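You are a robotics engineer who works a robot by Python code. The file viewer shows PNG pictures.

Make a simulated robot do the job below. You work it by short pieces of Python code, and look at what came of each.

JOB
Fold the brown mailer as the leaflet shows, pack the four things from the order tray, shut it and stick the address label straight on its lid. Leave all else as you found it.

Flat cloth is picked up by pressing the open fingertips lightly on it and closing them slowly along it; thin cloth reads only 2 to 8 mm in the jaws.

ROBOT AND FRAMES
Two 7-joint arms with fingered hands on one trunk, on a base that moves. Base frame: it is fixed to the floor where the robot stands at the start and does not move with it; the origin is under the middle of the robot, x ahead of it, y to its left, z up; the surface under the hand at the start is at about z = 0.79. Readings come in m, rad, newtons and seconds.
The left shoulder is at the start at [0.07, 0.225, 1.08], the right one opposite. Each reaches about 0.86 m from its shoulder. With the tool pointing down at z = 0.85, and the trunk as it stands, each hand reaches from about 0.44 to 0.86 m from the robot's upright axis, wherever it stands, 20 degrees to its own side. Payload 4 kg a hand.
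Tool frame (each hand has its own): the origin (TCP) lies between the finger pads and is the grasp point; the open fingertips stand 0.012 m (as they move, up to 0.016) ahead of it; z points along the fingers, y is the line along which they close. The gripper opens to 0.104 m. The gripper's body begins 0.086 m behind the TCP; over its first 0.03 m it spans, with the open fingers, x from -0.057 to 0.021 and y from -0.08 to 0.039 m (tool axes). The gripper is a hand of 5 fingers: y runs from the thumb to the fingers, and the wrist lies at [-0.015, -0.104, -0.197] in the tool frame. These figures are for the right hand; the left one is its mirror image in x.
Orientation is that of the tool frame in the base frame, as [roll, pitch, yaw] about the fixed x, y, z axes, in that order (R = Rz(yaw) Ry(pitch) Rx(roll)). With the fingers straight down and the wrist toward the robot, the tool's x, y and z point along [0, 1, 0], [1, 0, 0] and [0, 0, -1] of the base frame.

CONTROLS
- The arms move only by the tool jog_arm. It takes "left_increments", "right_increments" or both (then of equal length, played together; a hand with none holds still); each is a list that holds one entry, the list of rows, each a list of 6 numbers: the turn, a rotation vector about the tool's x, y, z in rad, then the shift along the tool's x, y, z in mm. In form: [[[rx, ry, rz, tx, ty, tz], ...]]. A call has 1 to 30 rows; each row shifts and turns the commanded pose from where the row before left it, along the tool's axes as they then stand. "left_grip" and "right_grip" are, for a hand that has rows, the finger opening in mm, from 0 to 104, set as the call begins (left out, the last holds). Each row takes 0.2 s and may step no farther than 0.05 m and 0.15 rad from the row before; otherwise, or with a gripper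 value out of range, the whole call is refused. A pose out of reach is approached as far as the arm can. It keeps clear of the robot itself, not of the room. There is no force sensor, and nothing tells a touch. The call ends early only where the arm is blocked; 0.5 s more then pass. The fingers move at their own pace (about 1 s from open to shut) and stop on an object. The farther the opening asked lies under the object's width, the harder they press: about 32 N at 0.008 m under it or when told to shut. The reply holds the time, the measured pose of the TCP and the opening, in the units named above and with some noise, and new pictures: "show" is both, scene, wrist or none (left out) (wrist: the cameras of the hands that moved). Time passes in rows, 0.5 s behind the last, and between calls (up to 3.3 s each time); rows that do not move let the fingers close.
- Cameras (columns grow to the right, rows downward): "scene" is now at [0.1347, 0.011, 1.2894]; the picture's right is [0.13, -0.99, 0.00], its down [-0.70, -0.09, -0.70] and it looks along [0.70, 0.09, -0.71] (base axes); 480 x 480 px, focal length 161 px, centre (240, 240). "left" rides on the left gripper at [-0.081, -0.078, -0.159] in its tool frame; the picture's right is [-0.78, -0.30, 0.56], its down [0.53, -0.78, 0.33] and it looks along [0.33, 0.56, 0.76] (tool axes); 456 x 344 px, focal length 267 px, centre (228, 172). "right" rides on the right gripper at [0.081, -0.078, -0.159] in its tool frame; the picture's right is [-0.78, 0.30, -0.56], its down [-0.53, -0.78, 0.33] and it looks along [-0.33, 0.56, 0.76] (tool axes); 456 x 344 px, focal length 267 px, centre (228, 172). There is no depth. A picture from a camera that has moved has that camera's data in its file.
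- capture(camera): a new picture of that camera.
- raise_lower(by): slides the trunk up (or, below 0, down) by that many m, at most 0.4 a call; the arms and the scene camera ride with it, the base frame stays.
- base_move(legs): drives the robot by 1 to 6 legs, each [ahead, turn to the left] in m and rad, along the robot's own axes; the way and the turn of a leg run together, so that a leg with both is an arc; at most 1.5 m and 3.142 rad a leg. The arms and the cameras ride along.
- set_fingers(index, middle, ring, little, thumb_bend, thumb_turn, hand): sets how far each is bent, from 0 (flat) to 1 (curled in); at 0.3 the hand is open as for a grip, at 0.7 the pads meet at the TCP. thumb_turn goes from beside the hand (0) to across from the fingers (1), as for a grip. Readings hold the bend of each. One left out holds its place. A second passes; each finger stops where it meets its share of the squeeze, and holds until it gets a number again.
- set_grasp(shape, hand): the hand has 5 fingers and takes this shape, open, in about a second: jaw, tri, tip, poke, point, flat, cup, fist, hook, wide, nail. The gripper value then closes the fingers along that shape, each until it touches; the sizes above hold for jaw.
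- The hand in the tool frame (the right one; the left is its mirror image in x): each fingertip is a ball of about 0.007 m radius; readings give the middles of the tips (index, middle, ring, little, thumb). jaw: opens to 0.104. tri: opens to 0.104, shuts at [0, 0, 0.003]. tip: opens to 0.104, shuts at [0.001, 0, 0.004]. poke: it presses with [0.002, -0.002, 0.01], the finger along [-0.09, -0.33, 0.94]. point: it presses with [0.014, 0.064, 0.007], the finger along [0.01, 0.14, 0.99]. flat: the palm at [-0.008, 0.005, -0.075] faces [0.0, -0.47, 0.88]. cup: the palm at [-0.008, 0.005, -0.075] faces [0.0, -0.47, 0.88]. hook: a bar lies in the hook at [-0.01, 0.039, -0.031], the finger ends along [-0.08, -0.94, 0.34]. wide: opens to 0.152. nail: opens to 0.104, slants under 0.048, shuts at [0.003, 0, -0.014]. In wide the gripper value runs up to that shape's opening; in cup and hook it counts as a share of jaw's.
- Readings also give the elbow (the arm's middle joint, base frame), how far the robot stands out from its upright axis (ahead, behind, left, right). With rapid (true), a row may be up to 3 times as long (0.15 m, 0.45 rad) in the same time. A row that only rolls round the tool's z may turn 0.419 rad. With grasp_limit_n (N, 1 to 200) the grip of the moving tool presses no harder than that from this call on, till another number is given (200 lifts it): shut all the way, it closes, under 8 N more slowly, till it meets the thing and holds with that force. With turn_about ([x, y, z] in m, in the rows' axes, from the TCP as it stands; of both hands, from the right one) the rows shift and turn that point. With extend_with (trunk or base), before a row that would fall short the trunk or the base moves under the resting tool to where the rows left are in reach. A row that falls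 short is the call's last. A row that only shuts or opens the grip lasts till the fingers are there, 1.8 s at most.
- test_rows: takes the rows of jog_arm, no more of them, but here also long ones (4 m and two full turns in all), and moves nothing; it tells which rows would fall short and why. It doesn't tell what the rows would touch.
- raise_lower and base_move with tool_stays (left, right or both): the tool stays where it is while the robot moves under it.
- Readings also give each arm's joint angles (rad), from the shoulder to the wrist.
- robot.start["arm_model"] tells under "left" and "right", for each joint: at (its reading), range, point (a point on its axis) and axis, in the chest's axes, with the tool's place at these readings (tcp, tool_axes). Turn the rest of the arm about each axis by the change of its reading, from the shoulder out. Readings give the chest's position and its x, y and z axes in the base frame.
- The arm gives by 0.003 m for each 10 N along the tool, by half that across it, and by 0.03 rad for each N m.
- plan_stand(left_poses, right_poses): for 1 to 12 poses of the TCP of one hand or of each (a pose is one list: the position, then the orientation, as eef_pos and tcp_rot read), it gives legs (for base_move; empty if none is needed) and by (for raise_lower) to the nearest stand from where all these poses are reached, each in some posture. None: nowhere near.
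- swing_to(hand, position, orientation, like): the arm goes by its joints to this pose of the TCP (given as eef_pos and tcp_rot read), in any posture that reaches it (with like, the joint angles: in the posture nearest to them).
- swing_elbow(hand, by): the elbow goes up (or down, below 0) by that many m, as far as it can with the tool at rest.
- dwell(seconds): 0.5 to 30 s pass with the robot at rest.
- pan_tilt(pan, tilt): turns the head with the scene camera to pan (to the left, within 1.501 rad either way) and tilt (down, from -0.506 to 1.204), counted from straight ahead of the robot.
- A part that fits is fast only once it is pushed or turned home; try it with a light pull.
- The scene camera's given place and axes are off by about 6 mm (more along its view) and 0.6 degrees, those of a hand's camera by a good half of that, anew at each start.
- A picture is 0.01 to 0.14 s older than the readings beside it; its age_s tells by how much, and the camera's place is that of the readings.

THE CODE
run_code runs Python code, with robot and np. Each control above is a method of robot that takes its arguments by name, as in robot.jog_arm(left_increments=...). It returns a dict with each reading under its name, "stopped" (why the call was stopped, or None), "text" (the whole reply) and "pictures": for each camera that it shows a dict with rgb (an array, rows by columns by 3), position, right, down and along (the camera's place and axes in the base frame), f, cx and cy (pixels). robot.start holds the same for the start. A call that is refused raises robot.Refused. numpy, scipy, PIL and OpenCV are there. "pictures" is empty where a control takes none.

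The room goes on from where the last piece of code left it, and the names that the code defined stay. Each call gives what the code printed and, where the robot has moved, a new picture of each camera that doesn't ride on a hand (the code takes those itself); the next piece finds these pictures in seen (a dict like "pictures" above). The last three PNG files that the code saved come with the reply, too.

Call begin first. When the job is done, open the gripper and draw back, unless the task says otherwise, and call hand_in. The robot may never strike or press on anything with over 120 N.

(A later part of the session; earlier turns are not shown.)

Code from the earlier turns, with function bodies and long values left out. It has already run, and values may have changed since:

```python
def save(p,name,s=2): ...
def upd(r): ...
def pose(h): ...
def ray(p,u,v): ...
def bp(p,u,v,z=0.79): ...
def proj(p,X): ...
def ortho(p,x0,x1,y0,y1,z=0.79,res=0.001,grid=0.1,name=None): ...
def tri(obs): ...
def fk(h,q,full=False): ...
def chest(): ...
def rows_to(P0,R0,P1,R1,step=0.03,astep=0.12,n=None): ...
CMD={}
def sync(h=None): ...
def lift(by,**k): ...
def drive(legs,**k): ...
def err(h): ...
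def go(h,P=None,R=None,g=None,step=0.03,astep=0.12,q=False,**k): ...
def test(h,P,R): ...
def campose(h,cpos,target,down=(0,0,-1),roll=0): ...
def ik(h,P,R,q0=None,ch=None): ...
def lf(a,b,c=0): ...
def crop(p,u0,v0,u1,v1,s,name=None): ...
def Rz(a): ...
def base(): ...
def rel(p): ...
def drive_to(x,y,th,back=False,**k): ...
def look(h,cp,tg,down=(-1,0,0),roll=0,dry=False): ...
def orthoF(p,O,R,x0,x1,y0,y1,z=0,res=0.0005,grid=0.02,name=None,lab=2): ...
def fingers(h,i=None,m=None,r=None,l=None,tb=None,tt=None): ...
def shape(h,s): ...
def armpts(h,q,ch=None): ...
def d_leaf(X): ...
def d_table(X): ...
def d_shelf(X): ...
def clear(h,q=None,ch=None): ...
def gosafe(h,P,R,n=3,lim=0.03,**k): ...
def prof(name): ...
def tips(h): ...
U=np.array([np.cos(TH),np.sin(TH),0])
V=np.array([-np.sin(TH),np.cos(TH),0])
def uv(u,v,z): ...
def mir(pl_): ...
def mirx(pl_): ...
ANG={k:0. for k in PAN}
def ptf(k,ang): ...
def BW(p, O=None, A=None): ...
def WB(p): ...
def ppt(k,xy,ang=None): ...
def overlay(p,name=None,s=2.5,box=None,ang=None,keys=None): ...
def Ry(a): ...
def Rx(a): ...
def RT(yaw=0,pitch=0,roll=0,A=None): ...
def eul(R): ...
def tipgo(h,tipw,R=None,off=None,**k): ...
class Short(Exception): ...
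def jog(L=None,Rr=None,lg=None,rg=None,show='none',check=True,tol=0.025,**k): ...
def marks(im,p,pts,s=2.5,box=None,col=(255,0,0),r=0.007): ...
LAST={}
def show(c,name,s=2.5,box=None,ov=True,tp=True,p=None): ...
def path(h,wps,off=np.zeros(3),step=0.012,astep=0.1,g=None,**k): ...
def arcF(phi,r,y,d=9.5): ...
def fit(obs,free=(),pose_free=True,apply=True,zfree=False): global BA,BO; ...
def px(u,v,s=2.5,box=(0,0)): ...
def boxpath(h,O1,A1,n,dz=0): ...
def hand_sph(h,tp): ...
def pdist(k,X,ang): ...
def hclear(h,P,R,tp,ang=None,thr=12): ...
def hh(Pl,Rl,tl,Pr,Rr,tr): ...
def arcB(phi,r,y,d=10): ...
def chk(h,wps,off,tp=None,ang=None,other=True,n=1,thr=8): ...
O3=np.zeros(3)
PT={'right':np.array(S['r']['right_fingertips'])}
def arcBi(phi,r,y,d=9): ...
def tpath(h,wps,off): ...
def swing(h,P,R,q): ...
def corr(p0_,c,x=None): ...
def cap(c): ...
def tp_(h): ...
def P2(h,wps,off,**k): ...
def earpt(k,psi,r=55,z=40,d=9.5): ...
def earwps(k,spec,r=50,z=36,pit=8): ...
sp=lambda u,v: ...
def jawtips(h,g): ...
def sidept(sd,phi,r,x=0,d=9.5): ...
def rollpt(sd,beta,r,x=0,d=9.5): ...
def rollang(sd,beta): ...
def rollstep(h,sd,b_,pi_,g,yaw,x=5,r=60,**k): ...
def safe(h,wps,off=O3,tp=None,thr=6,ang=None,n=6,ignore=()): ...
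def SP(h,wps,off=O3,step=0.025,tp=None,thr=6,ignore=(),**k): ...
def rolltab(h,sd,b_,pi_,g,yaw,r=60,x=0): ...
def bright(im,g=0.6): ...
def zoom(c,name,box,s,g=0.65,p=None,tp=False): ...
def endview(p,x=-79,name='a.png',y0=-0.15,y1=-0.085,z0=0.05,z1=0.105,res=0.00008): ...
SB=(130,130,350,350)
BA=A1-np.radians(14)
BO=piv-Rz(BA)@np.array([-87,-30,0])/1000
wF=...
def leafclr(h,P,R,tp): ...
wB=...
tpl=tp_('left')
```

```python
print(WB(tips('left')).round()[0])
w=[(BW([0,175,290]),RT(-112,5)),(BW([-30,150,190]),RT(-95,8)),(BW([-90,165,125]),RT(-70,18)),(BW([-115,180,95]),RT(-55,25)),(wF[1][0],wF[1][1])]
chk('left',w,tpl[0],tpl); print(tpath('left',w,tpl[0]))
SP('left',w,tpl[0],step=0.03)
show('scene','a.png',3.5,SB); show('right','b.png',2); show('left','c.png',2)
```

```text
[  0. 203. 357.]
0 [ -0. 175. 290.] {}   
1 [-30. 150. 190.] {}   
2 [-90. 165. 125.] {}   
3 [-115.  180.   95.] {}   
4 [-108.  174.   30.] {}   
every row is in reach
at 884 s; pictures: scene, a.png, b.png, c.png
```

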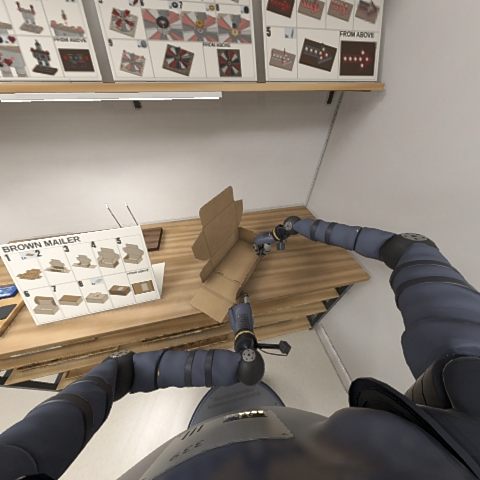

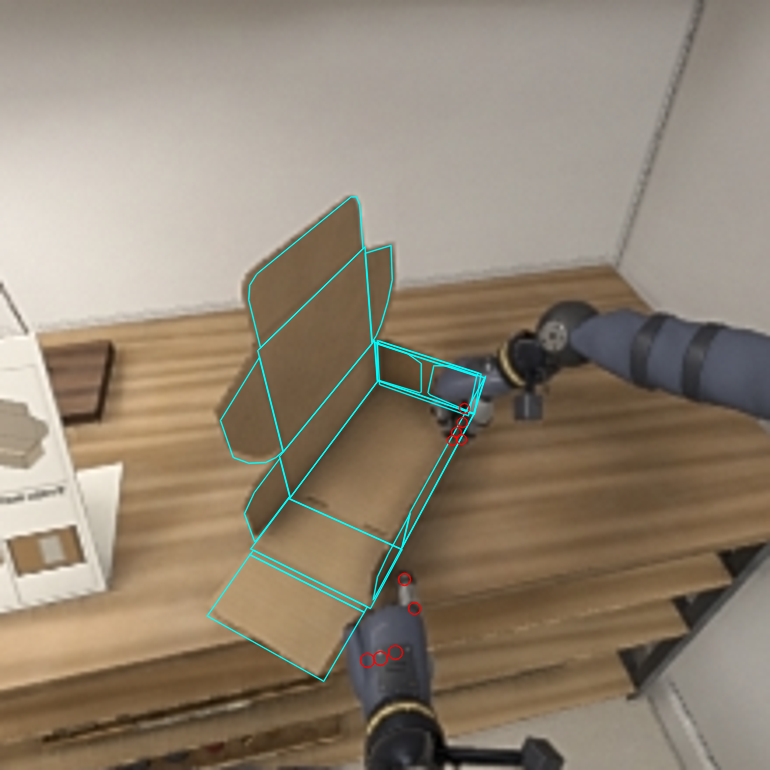

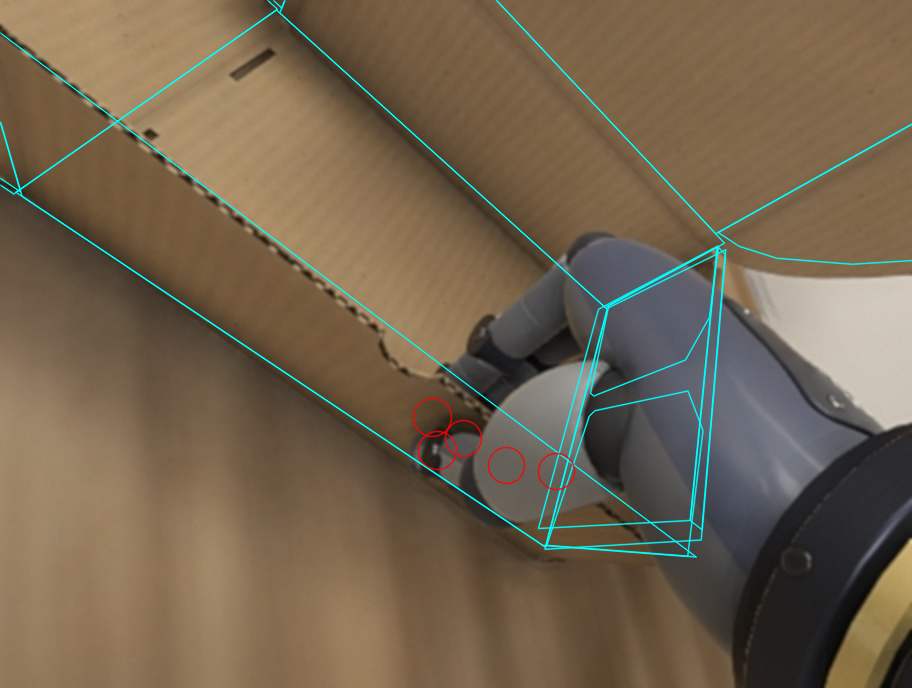

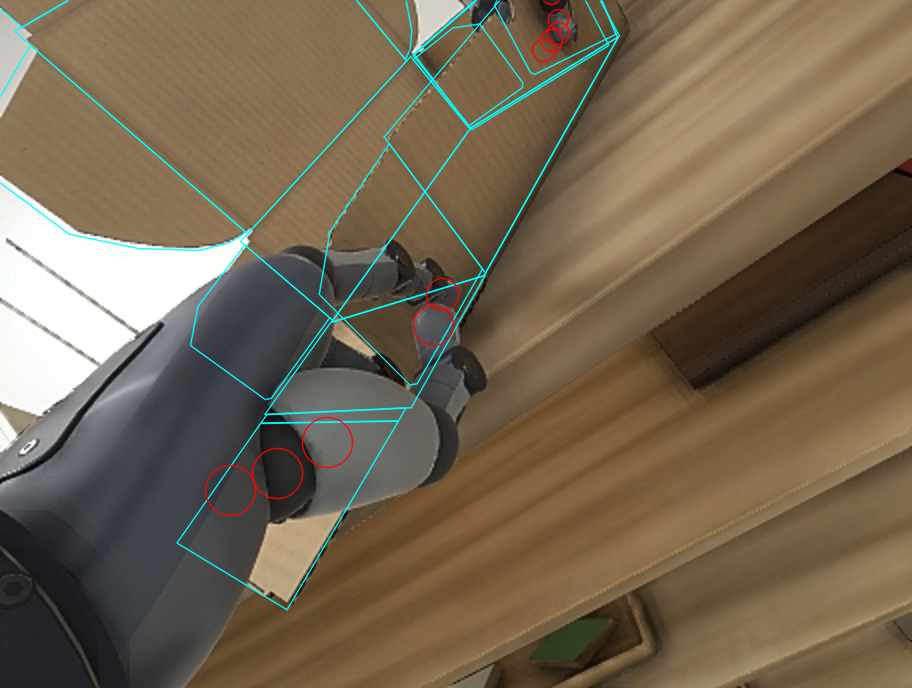

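```python
wF=earwps('FL',[(0,-55),(20,-58),(40,-62),(60,-66),(80,-72),(100,-78),(115,-82),(128,-87)],r=52,z=32,pit=25)
P2('left',wF,tpl[0],step=0.008)
print(WB(tips('left')).round()[0],err('left'),err('right'))
show('scene','a.png',3.5,SB)
back=[(earpt('FL',100,52,32),RT(-85,25)),(BW([-25,165,40]),RT(-88,25)),(BW([-10,205,60]),RT(-90,25))]
P2('left',back,tpl[0],step=0.012)
ANG['FL']=92
show('right','b.png',2); show('left','c.png',2)
```

```text
[-39. 103.  35.] (array([-1.4, -0.2, -1.8]), array([ 0.1, -0.2,  0. ])) (array([-0.9,  2. ,  4.9]), array([ 0.1, -0.1, -0.4]))
at 892 s; pictures: scene, a.png, b.png, c.png
```

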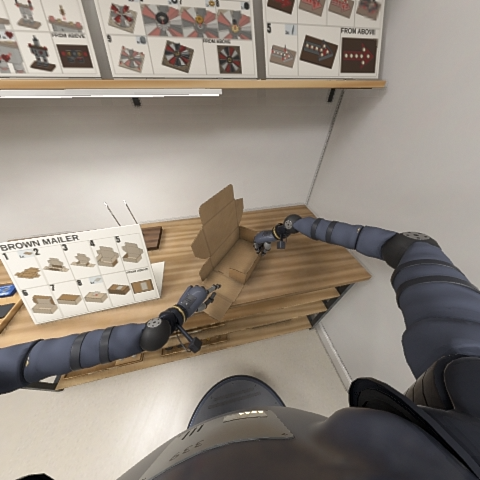

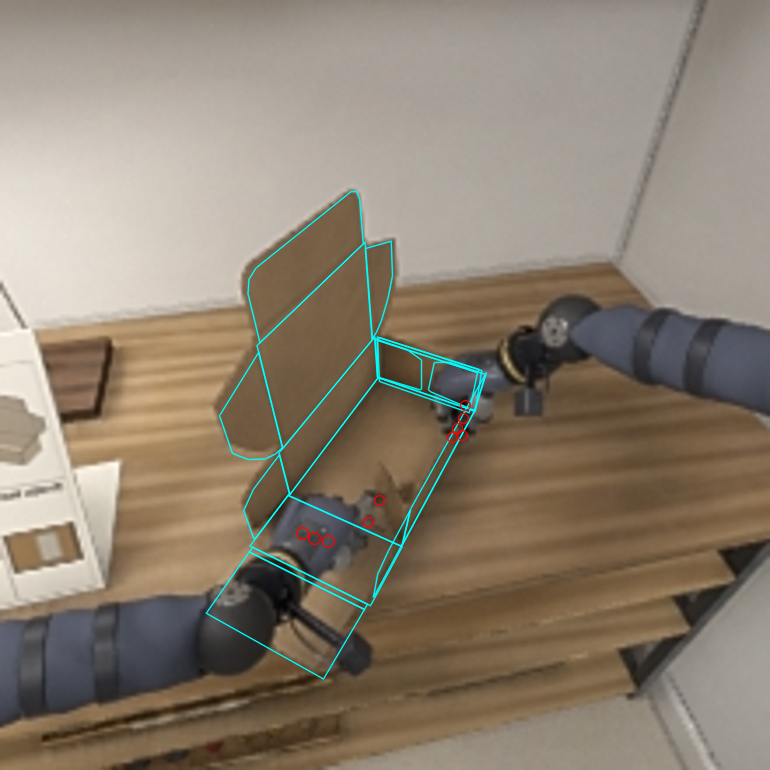

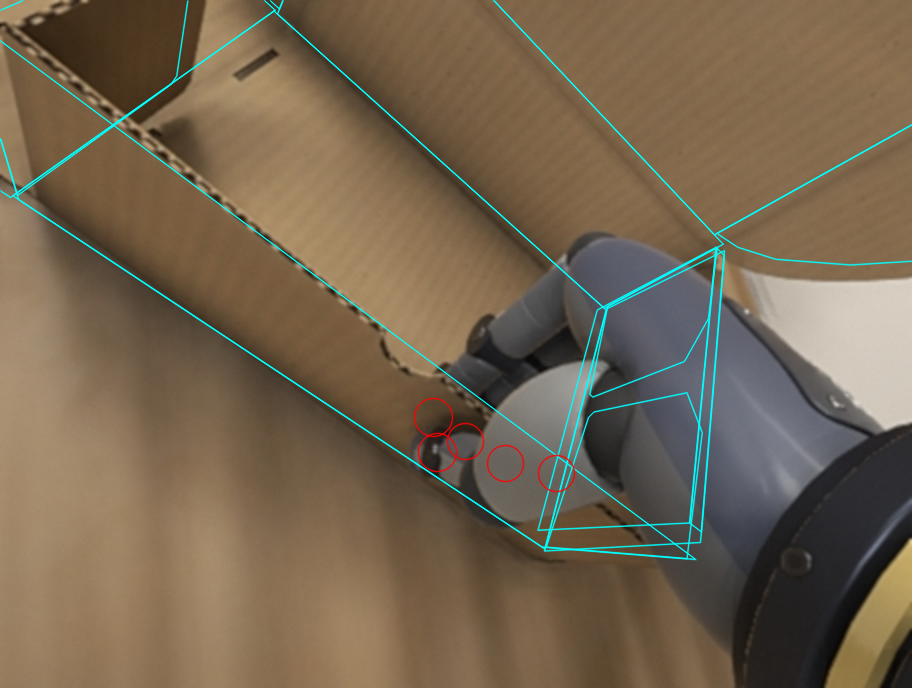

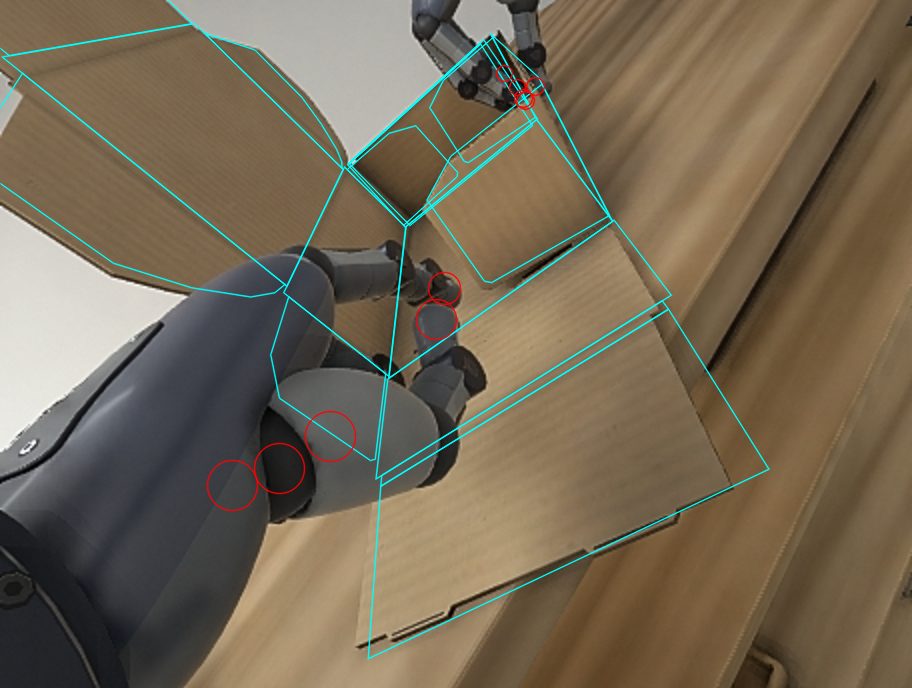

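```python
p=LAST['left']
obs=[(p,'L2',(76,301),px(357,648,2)),(p,'L2',(-76,301),px(733,488,2)),(p,'L',(-83,211),px(657,301,2)),(p,'base',(-84,126),px(611,220,2)),(p,'base',(81,-121),px(410,224,2)),(p,'base',(-42.5,122.5),px(547,261,2))]
fit(obs,free=()); print(BO@U,BO@V,np.degrees(BA))
wB=earwps('BL',[(-13,-90),(0,-90),(20,-92),(40,-93),(60,-94),(80,-93),(100,-90),(115,-86),(129,-81)],r=52,z=30,pit=30)
w=[(BW([30,240,55]),RT(-90,28)),(BW([108,235,45]),RT(-90,30)),wB[0][:2]]
for X,R in w: print(leafclr('left',X-R@tpl[0],R,tpl))
SP('left',w,tpl[0],step=0.02,thr=5)
show('scene','a.png',3.5,SB); show('left','c.png',2); print(clear('left'))
```

```text
shift [ 1.9 -3.6 -2.4  0. ] {} res [-2.7  0.7  0.9 -1.8  0.4  1.1 -0.2  0.1  0.9 -1.4 -0.8 -0. ]
0.5778329757194732 -0.661833651902948 68.80209365509947
(0.116, 'lit')
(0.039, 'lit')
(0.042, 'palm')
{'leaf': (0.037, 'hand'), 'table': (0.026, 'hand'), 'shelf': (0.568, 'hand'), 'rwall': (0.814, 'cam'), 'bwall': (0.505, 'hand')}
at 895 s; pictures: scene, a.png, c.png
```

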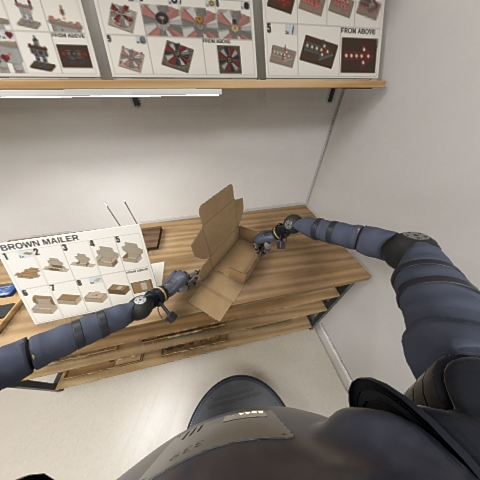

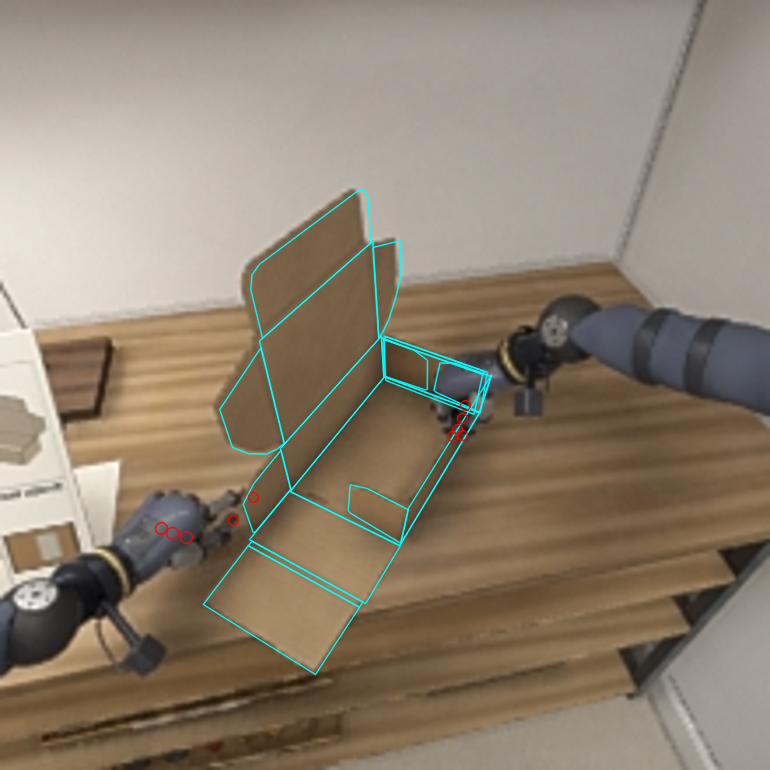

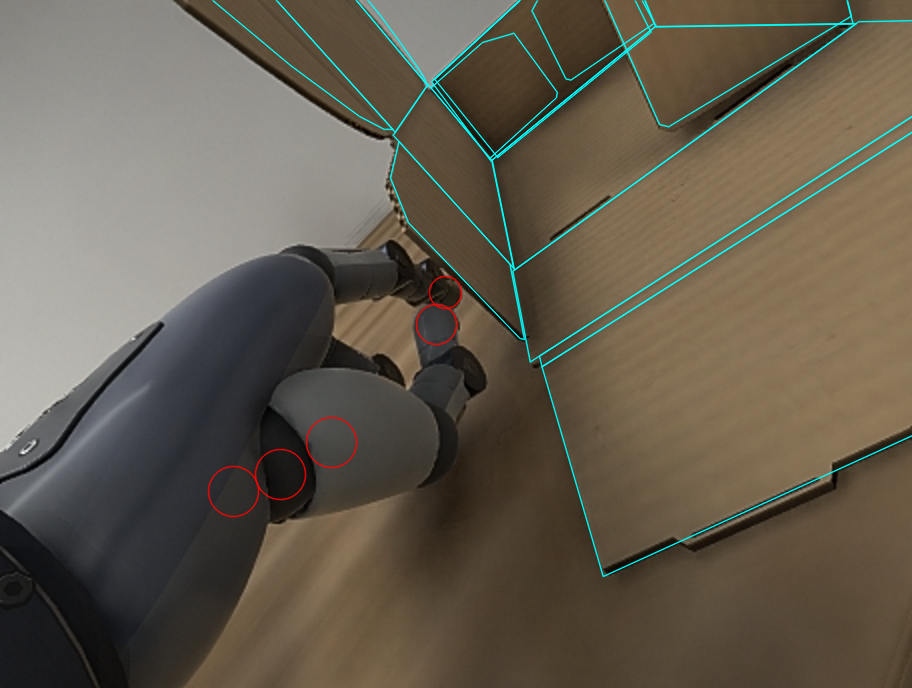

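```python
P2('left',wB[1:],tpl[0],step=0.008)
print(WB(tips('left')).round()[0],err('left'),err('right'))
show('left','a.png',2)
back=[(earpt('BL',100,52,30),RT(-85,30)),(BW([20,170,40]),RT(-88,28)),(BW([-10,215,70]),RT(-90,25))]
P2('left',back,tpl[0],step=0.012)
ANG['BL']=92
show('right','b.png',2); show('left','c.png',2)
```

```text
[ 37. 101.  31.] (array([-1.1,  0.7, -1.5]), array([ 0.2, -0.1, -0.6])) (array([-0.6,  1.7,  4.7]), array([ 0.1, -0.3, -0.4]))
at 904 s; pictures: scene, a.png, b.png, c.png
```

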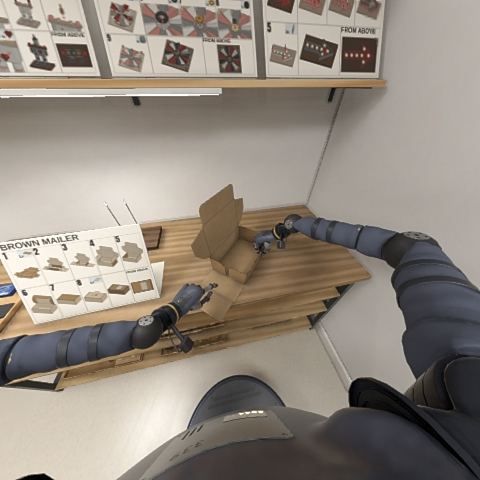

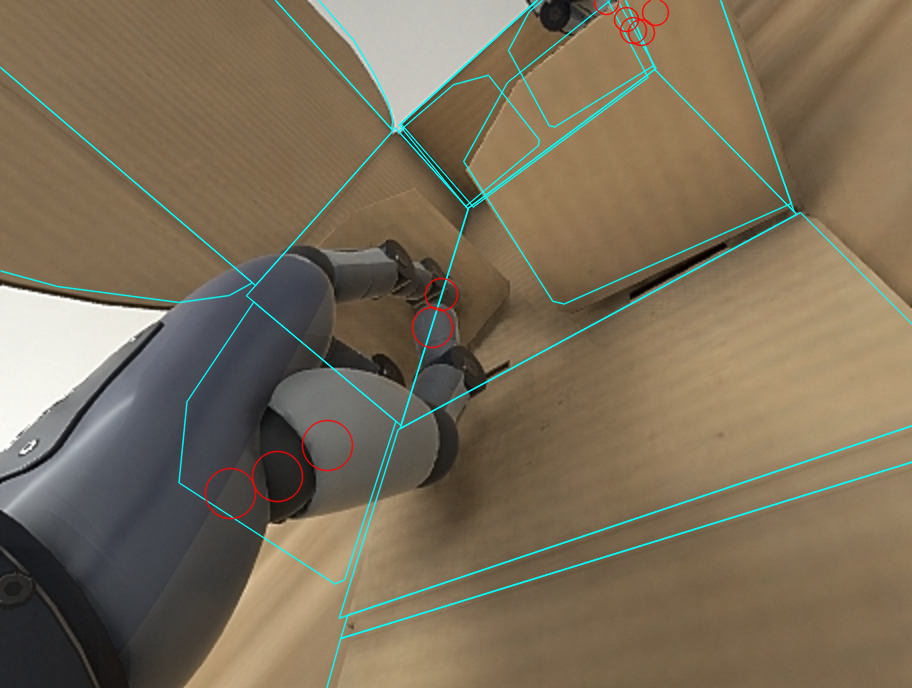

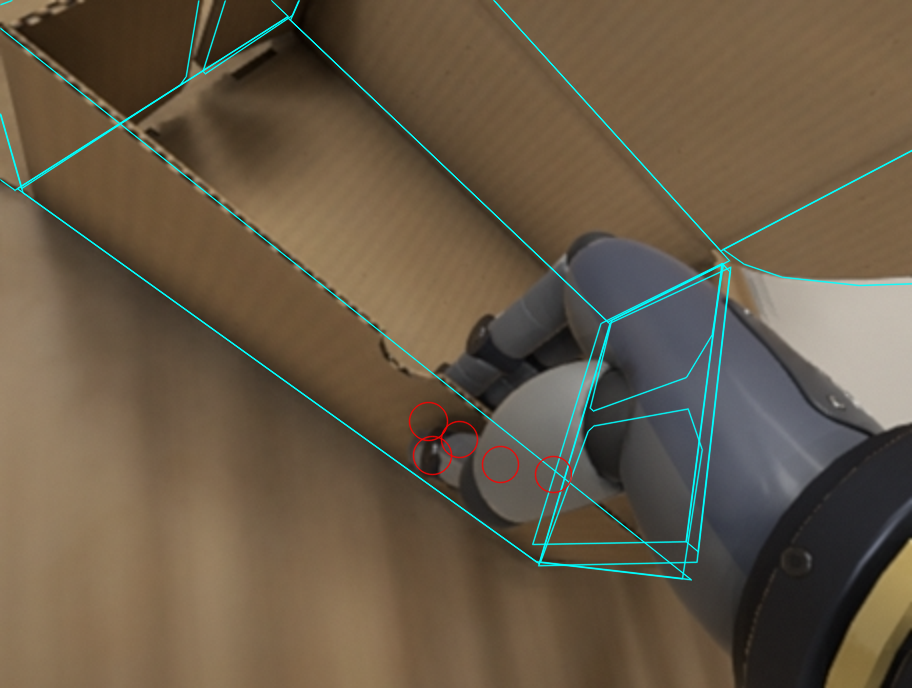

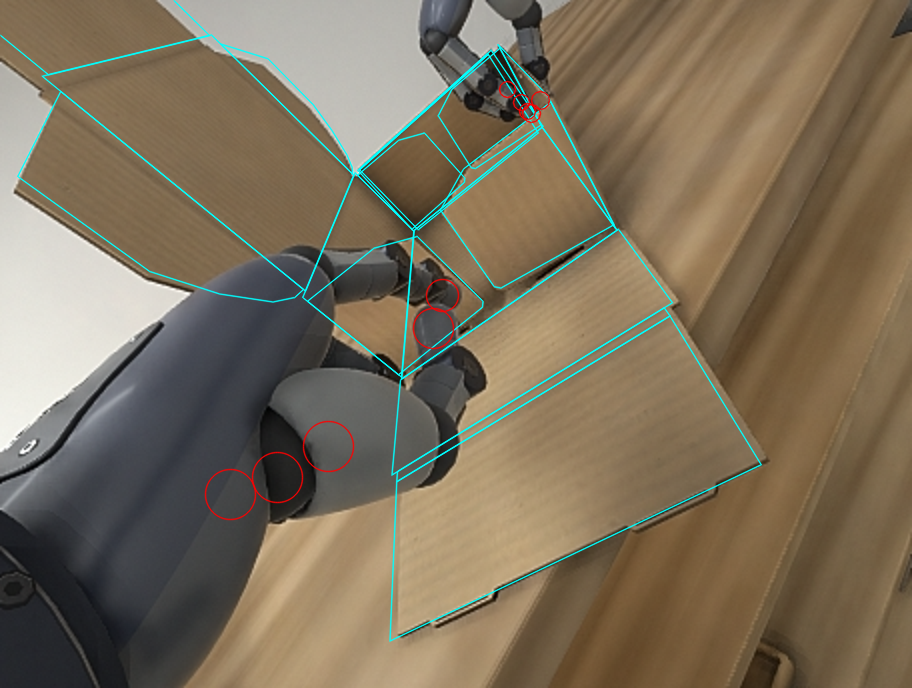

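```python
BA+=np.radians(0.4)
def sidewp(phi,rho,rin,x,pit,yaw=-90,sd='L'):
    a={sd:phi,sd+'1':rho/2,sd+'2':rho/2}
    return (BW(ppt(sd+'2',(x,218+rin,-10),{**ANG,**a})[0]),RT(yaw,pit),a)
spec=[(0,0,72,-60,48),(12,8,69,-57,48),(25,16,65,-52,46),(45,22,62,-45,42),(65,24,60,-35,38),(85,26,60,-25,32),(92,45,60,-20,25),(92,70,60,-20,15),(92,90,60,-20,8),(92,104,60,-20,3)]
wS=[sidewp(*s) for s in spec]
pre=[(BW([-40,300,70]),RT(-90,35),{}),(BW([-62,335,30]),RT(-90,48),{}),(BW([-62,335,-24]),RT(-90,48),{}),(BW([-62,293,-24]),RT(-90,48),{})]
chk('left',pre+wS,tpl[0],tpl); print(tpath('left',pre+wS,tpl[0]))
print([round(float(X@U-0.355),3) for X,R,a in pre+wS[:2]])
```

```text
0 [-40. 300.  70.] {}   
1 [-62. 335.  30.] {}   
2 [-62. 335. -24.] {}   
3 [-62. 293. -24.] {'L2': (6, 'idx')}   
4 [-60. 290. -10.] {'L2': (-5, 'idx')}   
5 [-57. 284.  33.] {'L2': (-3, 'idx')}   
6 [-52. 265.  74.] {'L2': (0, 'idx')}   
7 [-45. 224. 118.] {'L2': (0, 'idx')}   
8 [-35. 176. 142.] {'L2': (0, 'idx')}   
9 [-25. 122. 149.] {'L2': (0, 'idx')}   
10 [-20.  85. 138.] {'L2': (0, 'idx')}   
11 [-20.  67. 117.] {'L2': (0, 'idx')}   
12 [-20.  60.  96.] {'L2': (0, 'idx')}   
13 [-20.  59.  80.] {'L2': (0, 'idx')}   
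every row is in reach
[-0.029, -0.07, -0.07, -0.038, -0.035, -0.029]
at 904 s; pictures: scene
```

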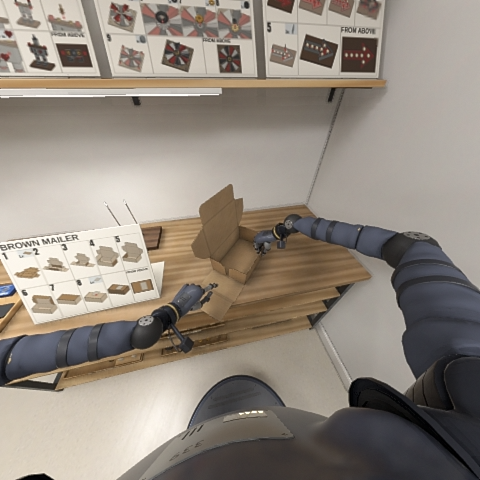

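```python
SP('left',pre,tpl[0],step=0.02,thr=3)
show('left','a.png',2)
P2('left',wS[:4],tpl[0],step=0.012); ANG.update(wS[3][2])
print(WB(tips('left')).round()[0],err('left'),err('right'))
show('scene','b.png',3.5,SB); show('left','c.png',2)
```

```text
[-44. 227. 117.] (array([-2.6, -0.2, -0.7]), array([-0.1, -0.1, -0.2])) (array([-1. ,  1.6,  3.8]), array([ 0.1, -0.3, -0.3]))
at 911 s; pictures: scene, a.png, b.png, c.png
```

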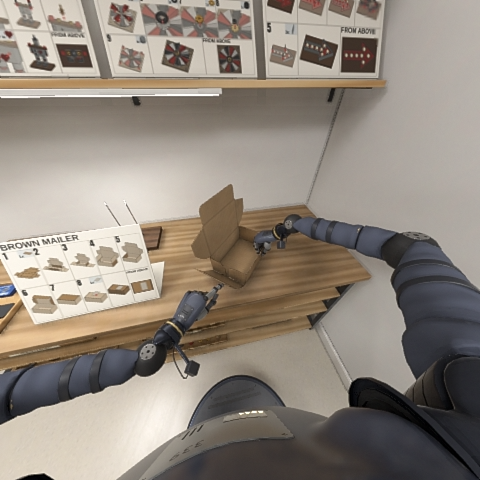

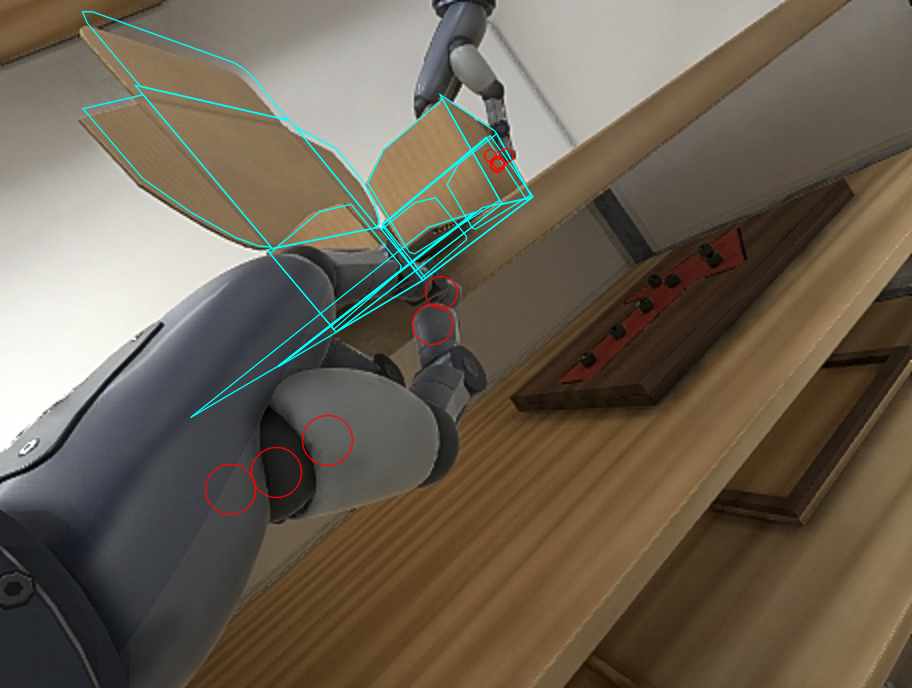

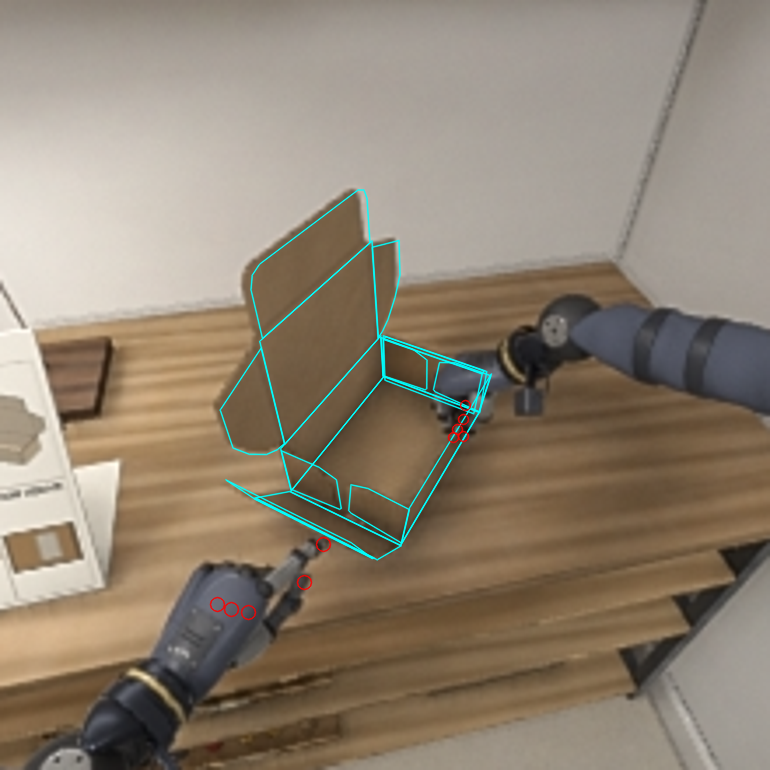

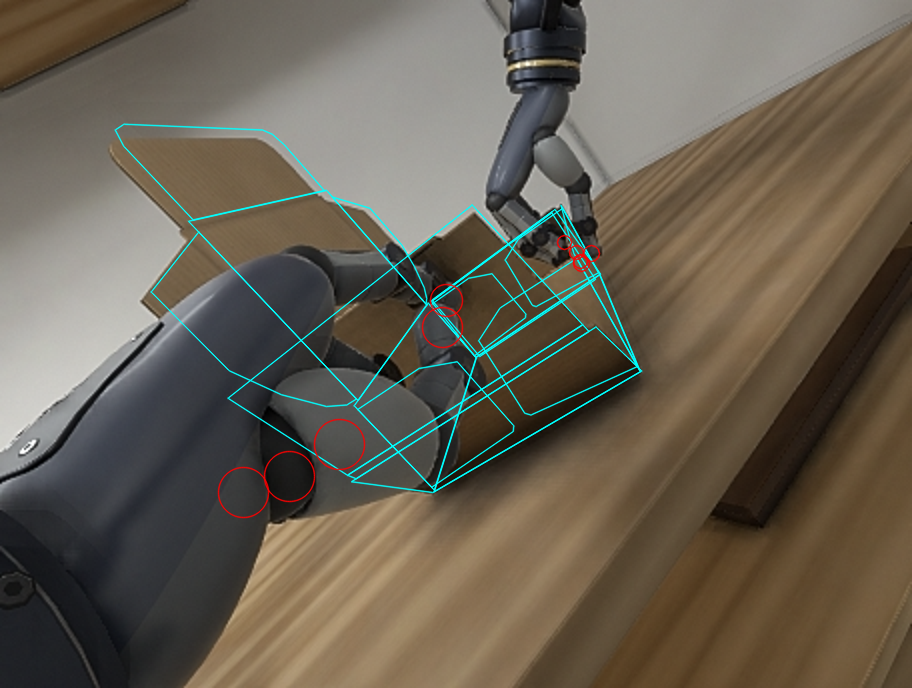

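```python
P2('left',wS[4:7],tpl[0],step=0.010); ANG.update(wS[6][2])
print(WB(tips('left')).round()[0],err('left'),err('right'))
show('left','a.png',2)
P2('left',wS[7:9],tpl[0],step=0.008); ANG.update(wS[8][2])
print(WB(tips('left')).round()[0],err('left'),err('right'))
show('right','b.png',2); show('left','c.png',2)
```

```text
[-19.  86. 137.] (array([-0.4,  1.5, -0.2]), array([ 0.1, -0.3, -0.4])) (array([-1. ,  1.5,  3.7]), array([ 0.1, -0.3, -0.3]))
[-19.  61.  94.] (array([-1.1,  1.1, -1.9]), array([-0.1, -0.3, -0.3])) (array([-1. ,  1.5,  3.7]), array([ 0.1, -0.3, -0.4]))
at 916 s; pictures: scene, a.png, b.png, c.png
```

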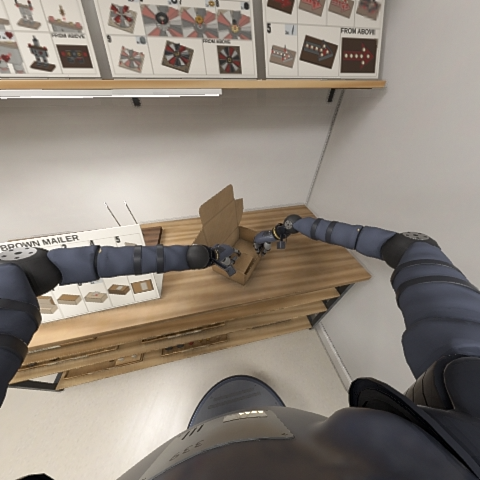

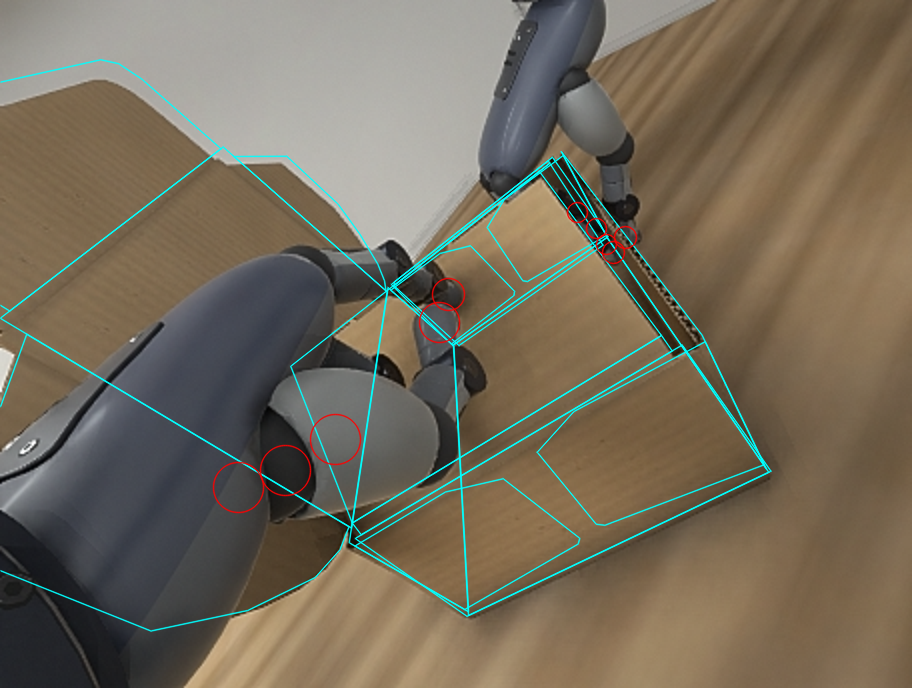

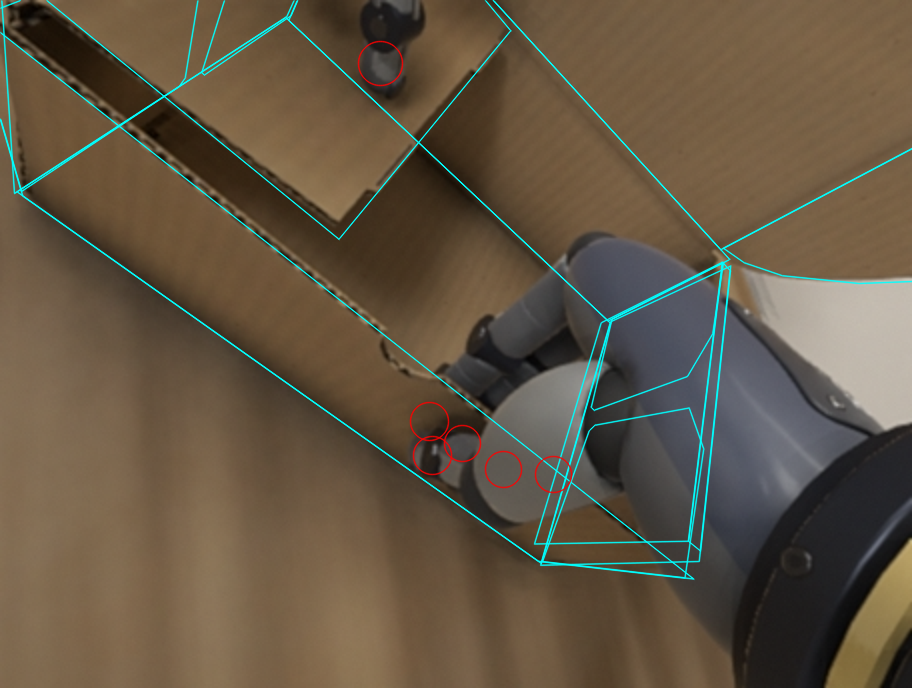

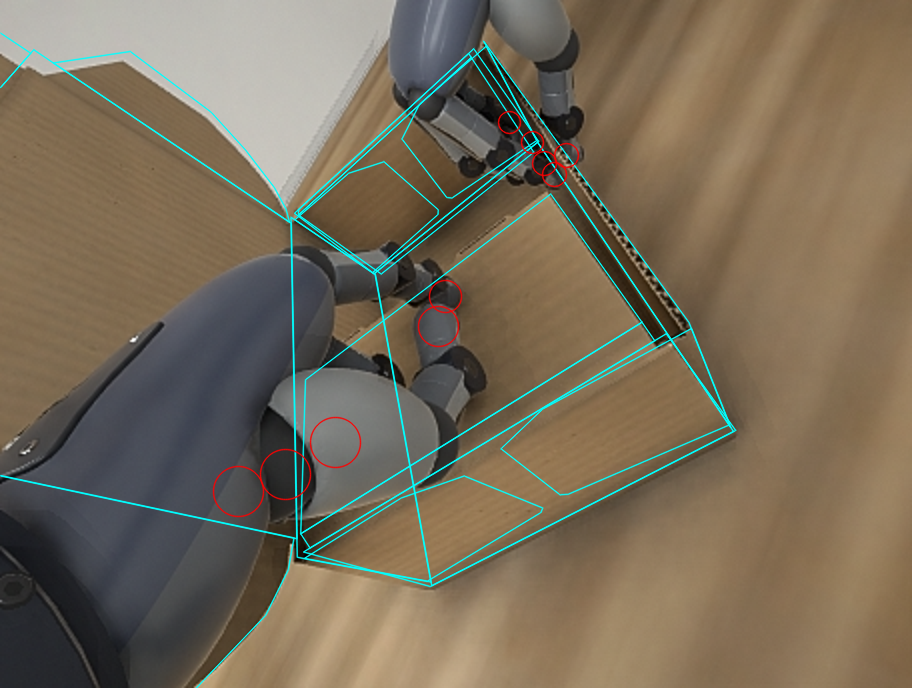

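```python
w=[sidewp(91,104,60,-20,3),sidewp(91,116,58,-20,0)]
P2('left',w,tpl[0],step=0.006)
print(WB(tips('left')).round()[0],err('left'),err('right'))
show('right','a.png',2)
P2('left',[(BW([-20,70,100]),RT(-90,5)),(BW([-20,105,150]),RT(-90,10)),(BW([-20,110,200]),RT(-90,15))],tpl[0],step=0.012)
shape('left','jaw'); upd(robot.dwell(seconds=0.6))
ANG.update(L=65,L1=35,L2=35)
show('scene','b.png',3.5,SB); show('left','c.png',2)
```

```text
[-20.  63.  69.] (array([-0.2,  0.6, -0.4]), array([-0.1, -0.1, -0.2])) (array([-0.9,  1.6,  3.7]), array([ 0.1, -0.3, -0.4]))
at 922 s; pictures: scene, a.png, b.png, c.png
```

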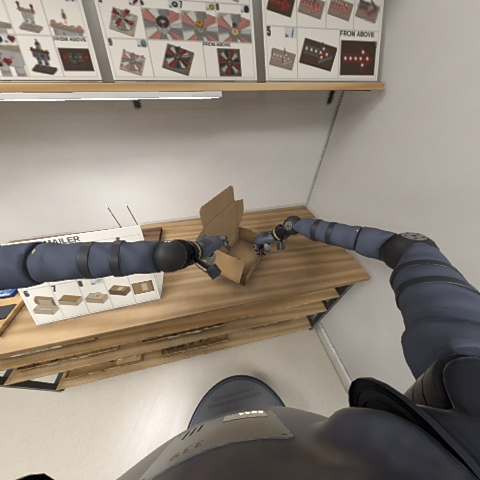

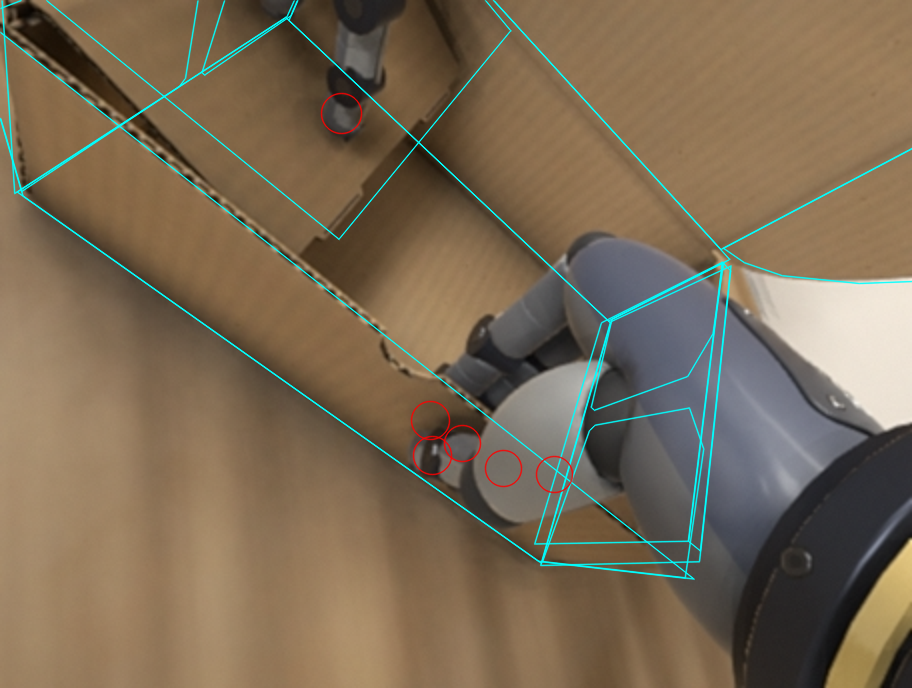

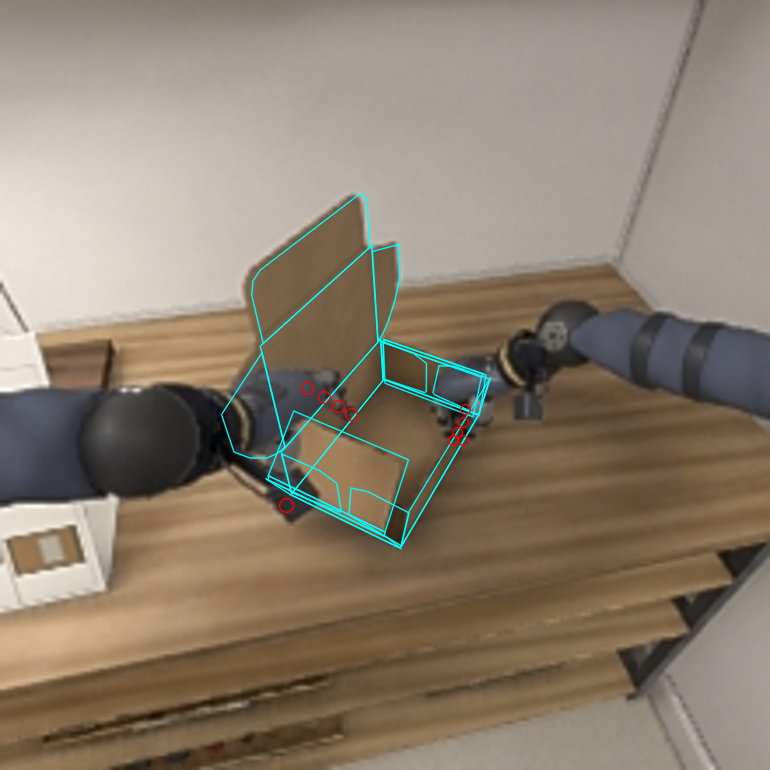

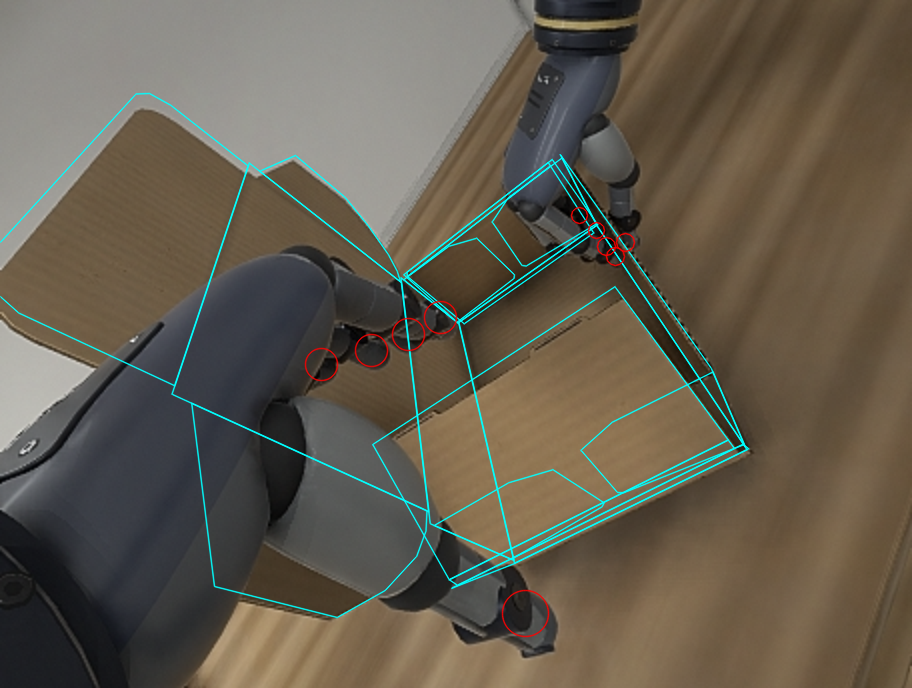

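```python
ANG.update(L=65,L1=39,L2=39)
go('left',g=80,q=True,grasp_limit_n=200); tp=jawtips('left',80)
SP('left',[(BW([0,120,150]),RT(-90,22))],tp[1],step=0.015,tp=tp)
path('left',[(BW([0,114,124]),RT(-90,25)),(BW([0,92,108]),RT(-90,25)),(BW([0,67,100]),RT(-90,25))],tp[1],step=0.007)
print(WB(tips('left'))[[1,4]].round(),err('left'))
for b_,pi_,g in [(-5,22,69),(-15,18,66),(-26,14,62),(-37,10,57)]:
    rollstep('left','L',b_,pi_,g,-90,x=0)
    if err('left')[0][2]>6: break
show('right','b.png',2); show('left','c.png',2); print(err('right'),clear('left'))
```

```text
[[  1.  69.  99.]
 [-11. 154.  61.]] (array([-0.5,  0.3,  0.7]), array([ 0.1, -0. , -0.1]))
-5 [[  1.  71.  86.]
 [-10. 130.  65.]] (array([-2.8,  1.9, -2.5]), array([ 0.1,  0.2, -0. ])) 0.0493
-15 [[  0.  63.  81.]
 [-11. 142.  56.]] (array([-1. ,  1.4, -1.1]), array([-0.1, -0.2, -0.3])) 0.0648
-26 [[ -1.  65.  69.]
 [-11. 141.  51.]] (array([-1.2,  0.6,  0.5]), array([ 0.1, -0.1, -0.2])) 0.0622
-37 [[  0.  70.  59.]
 [-11. 140.  47.]] (array([-0.9,  0.9,  1.3]), array([ 0.1, -0.2, -0.1])) 0.0567
(array([0.3, 1.1, 3.6]), array([ 0.3, -0.3, -0.4])) {'leaf': (0.166, 'fore'), 'table': (0.101, 'hand'), 'shelf': (0.443, 'upper'), 'rwall': (0.607, 'cam'), 'bwall': (0.482, 'hand')}
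at 933 s; pictures: scene, b.png, c.png
```

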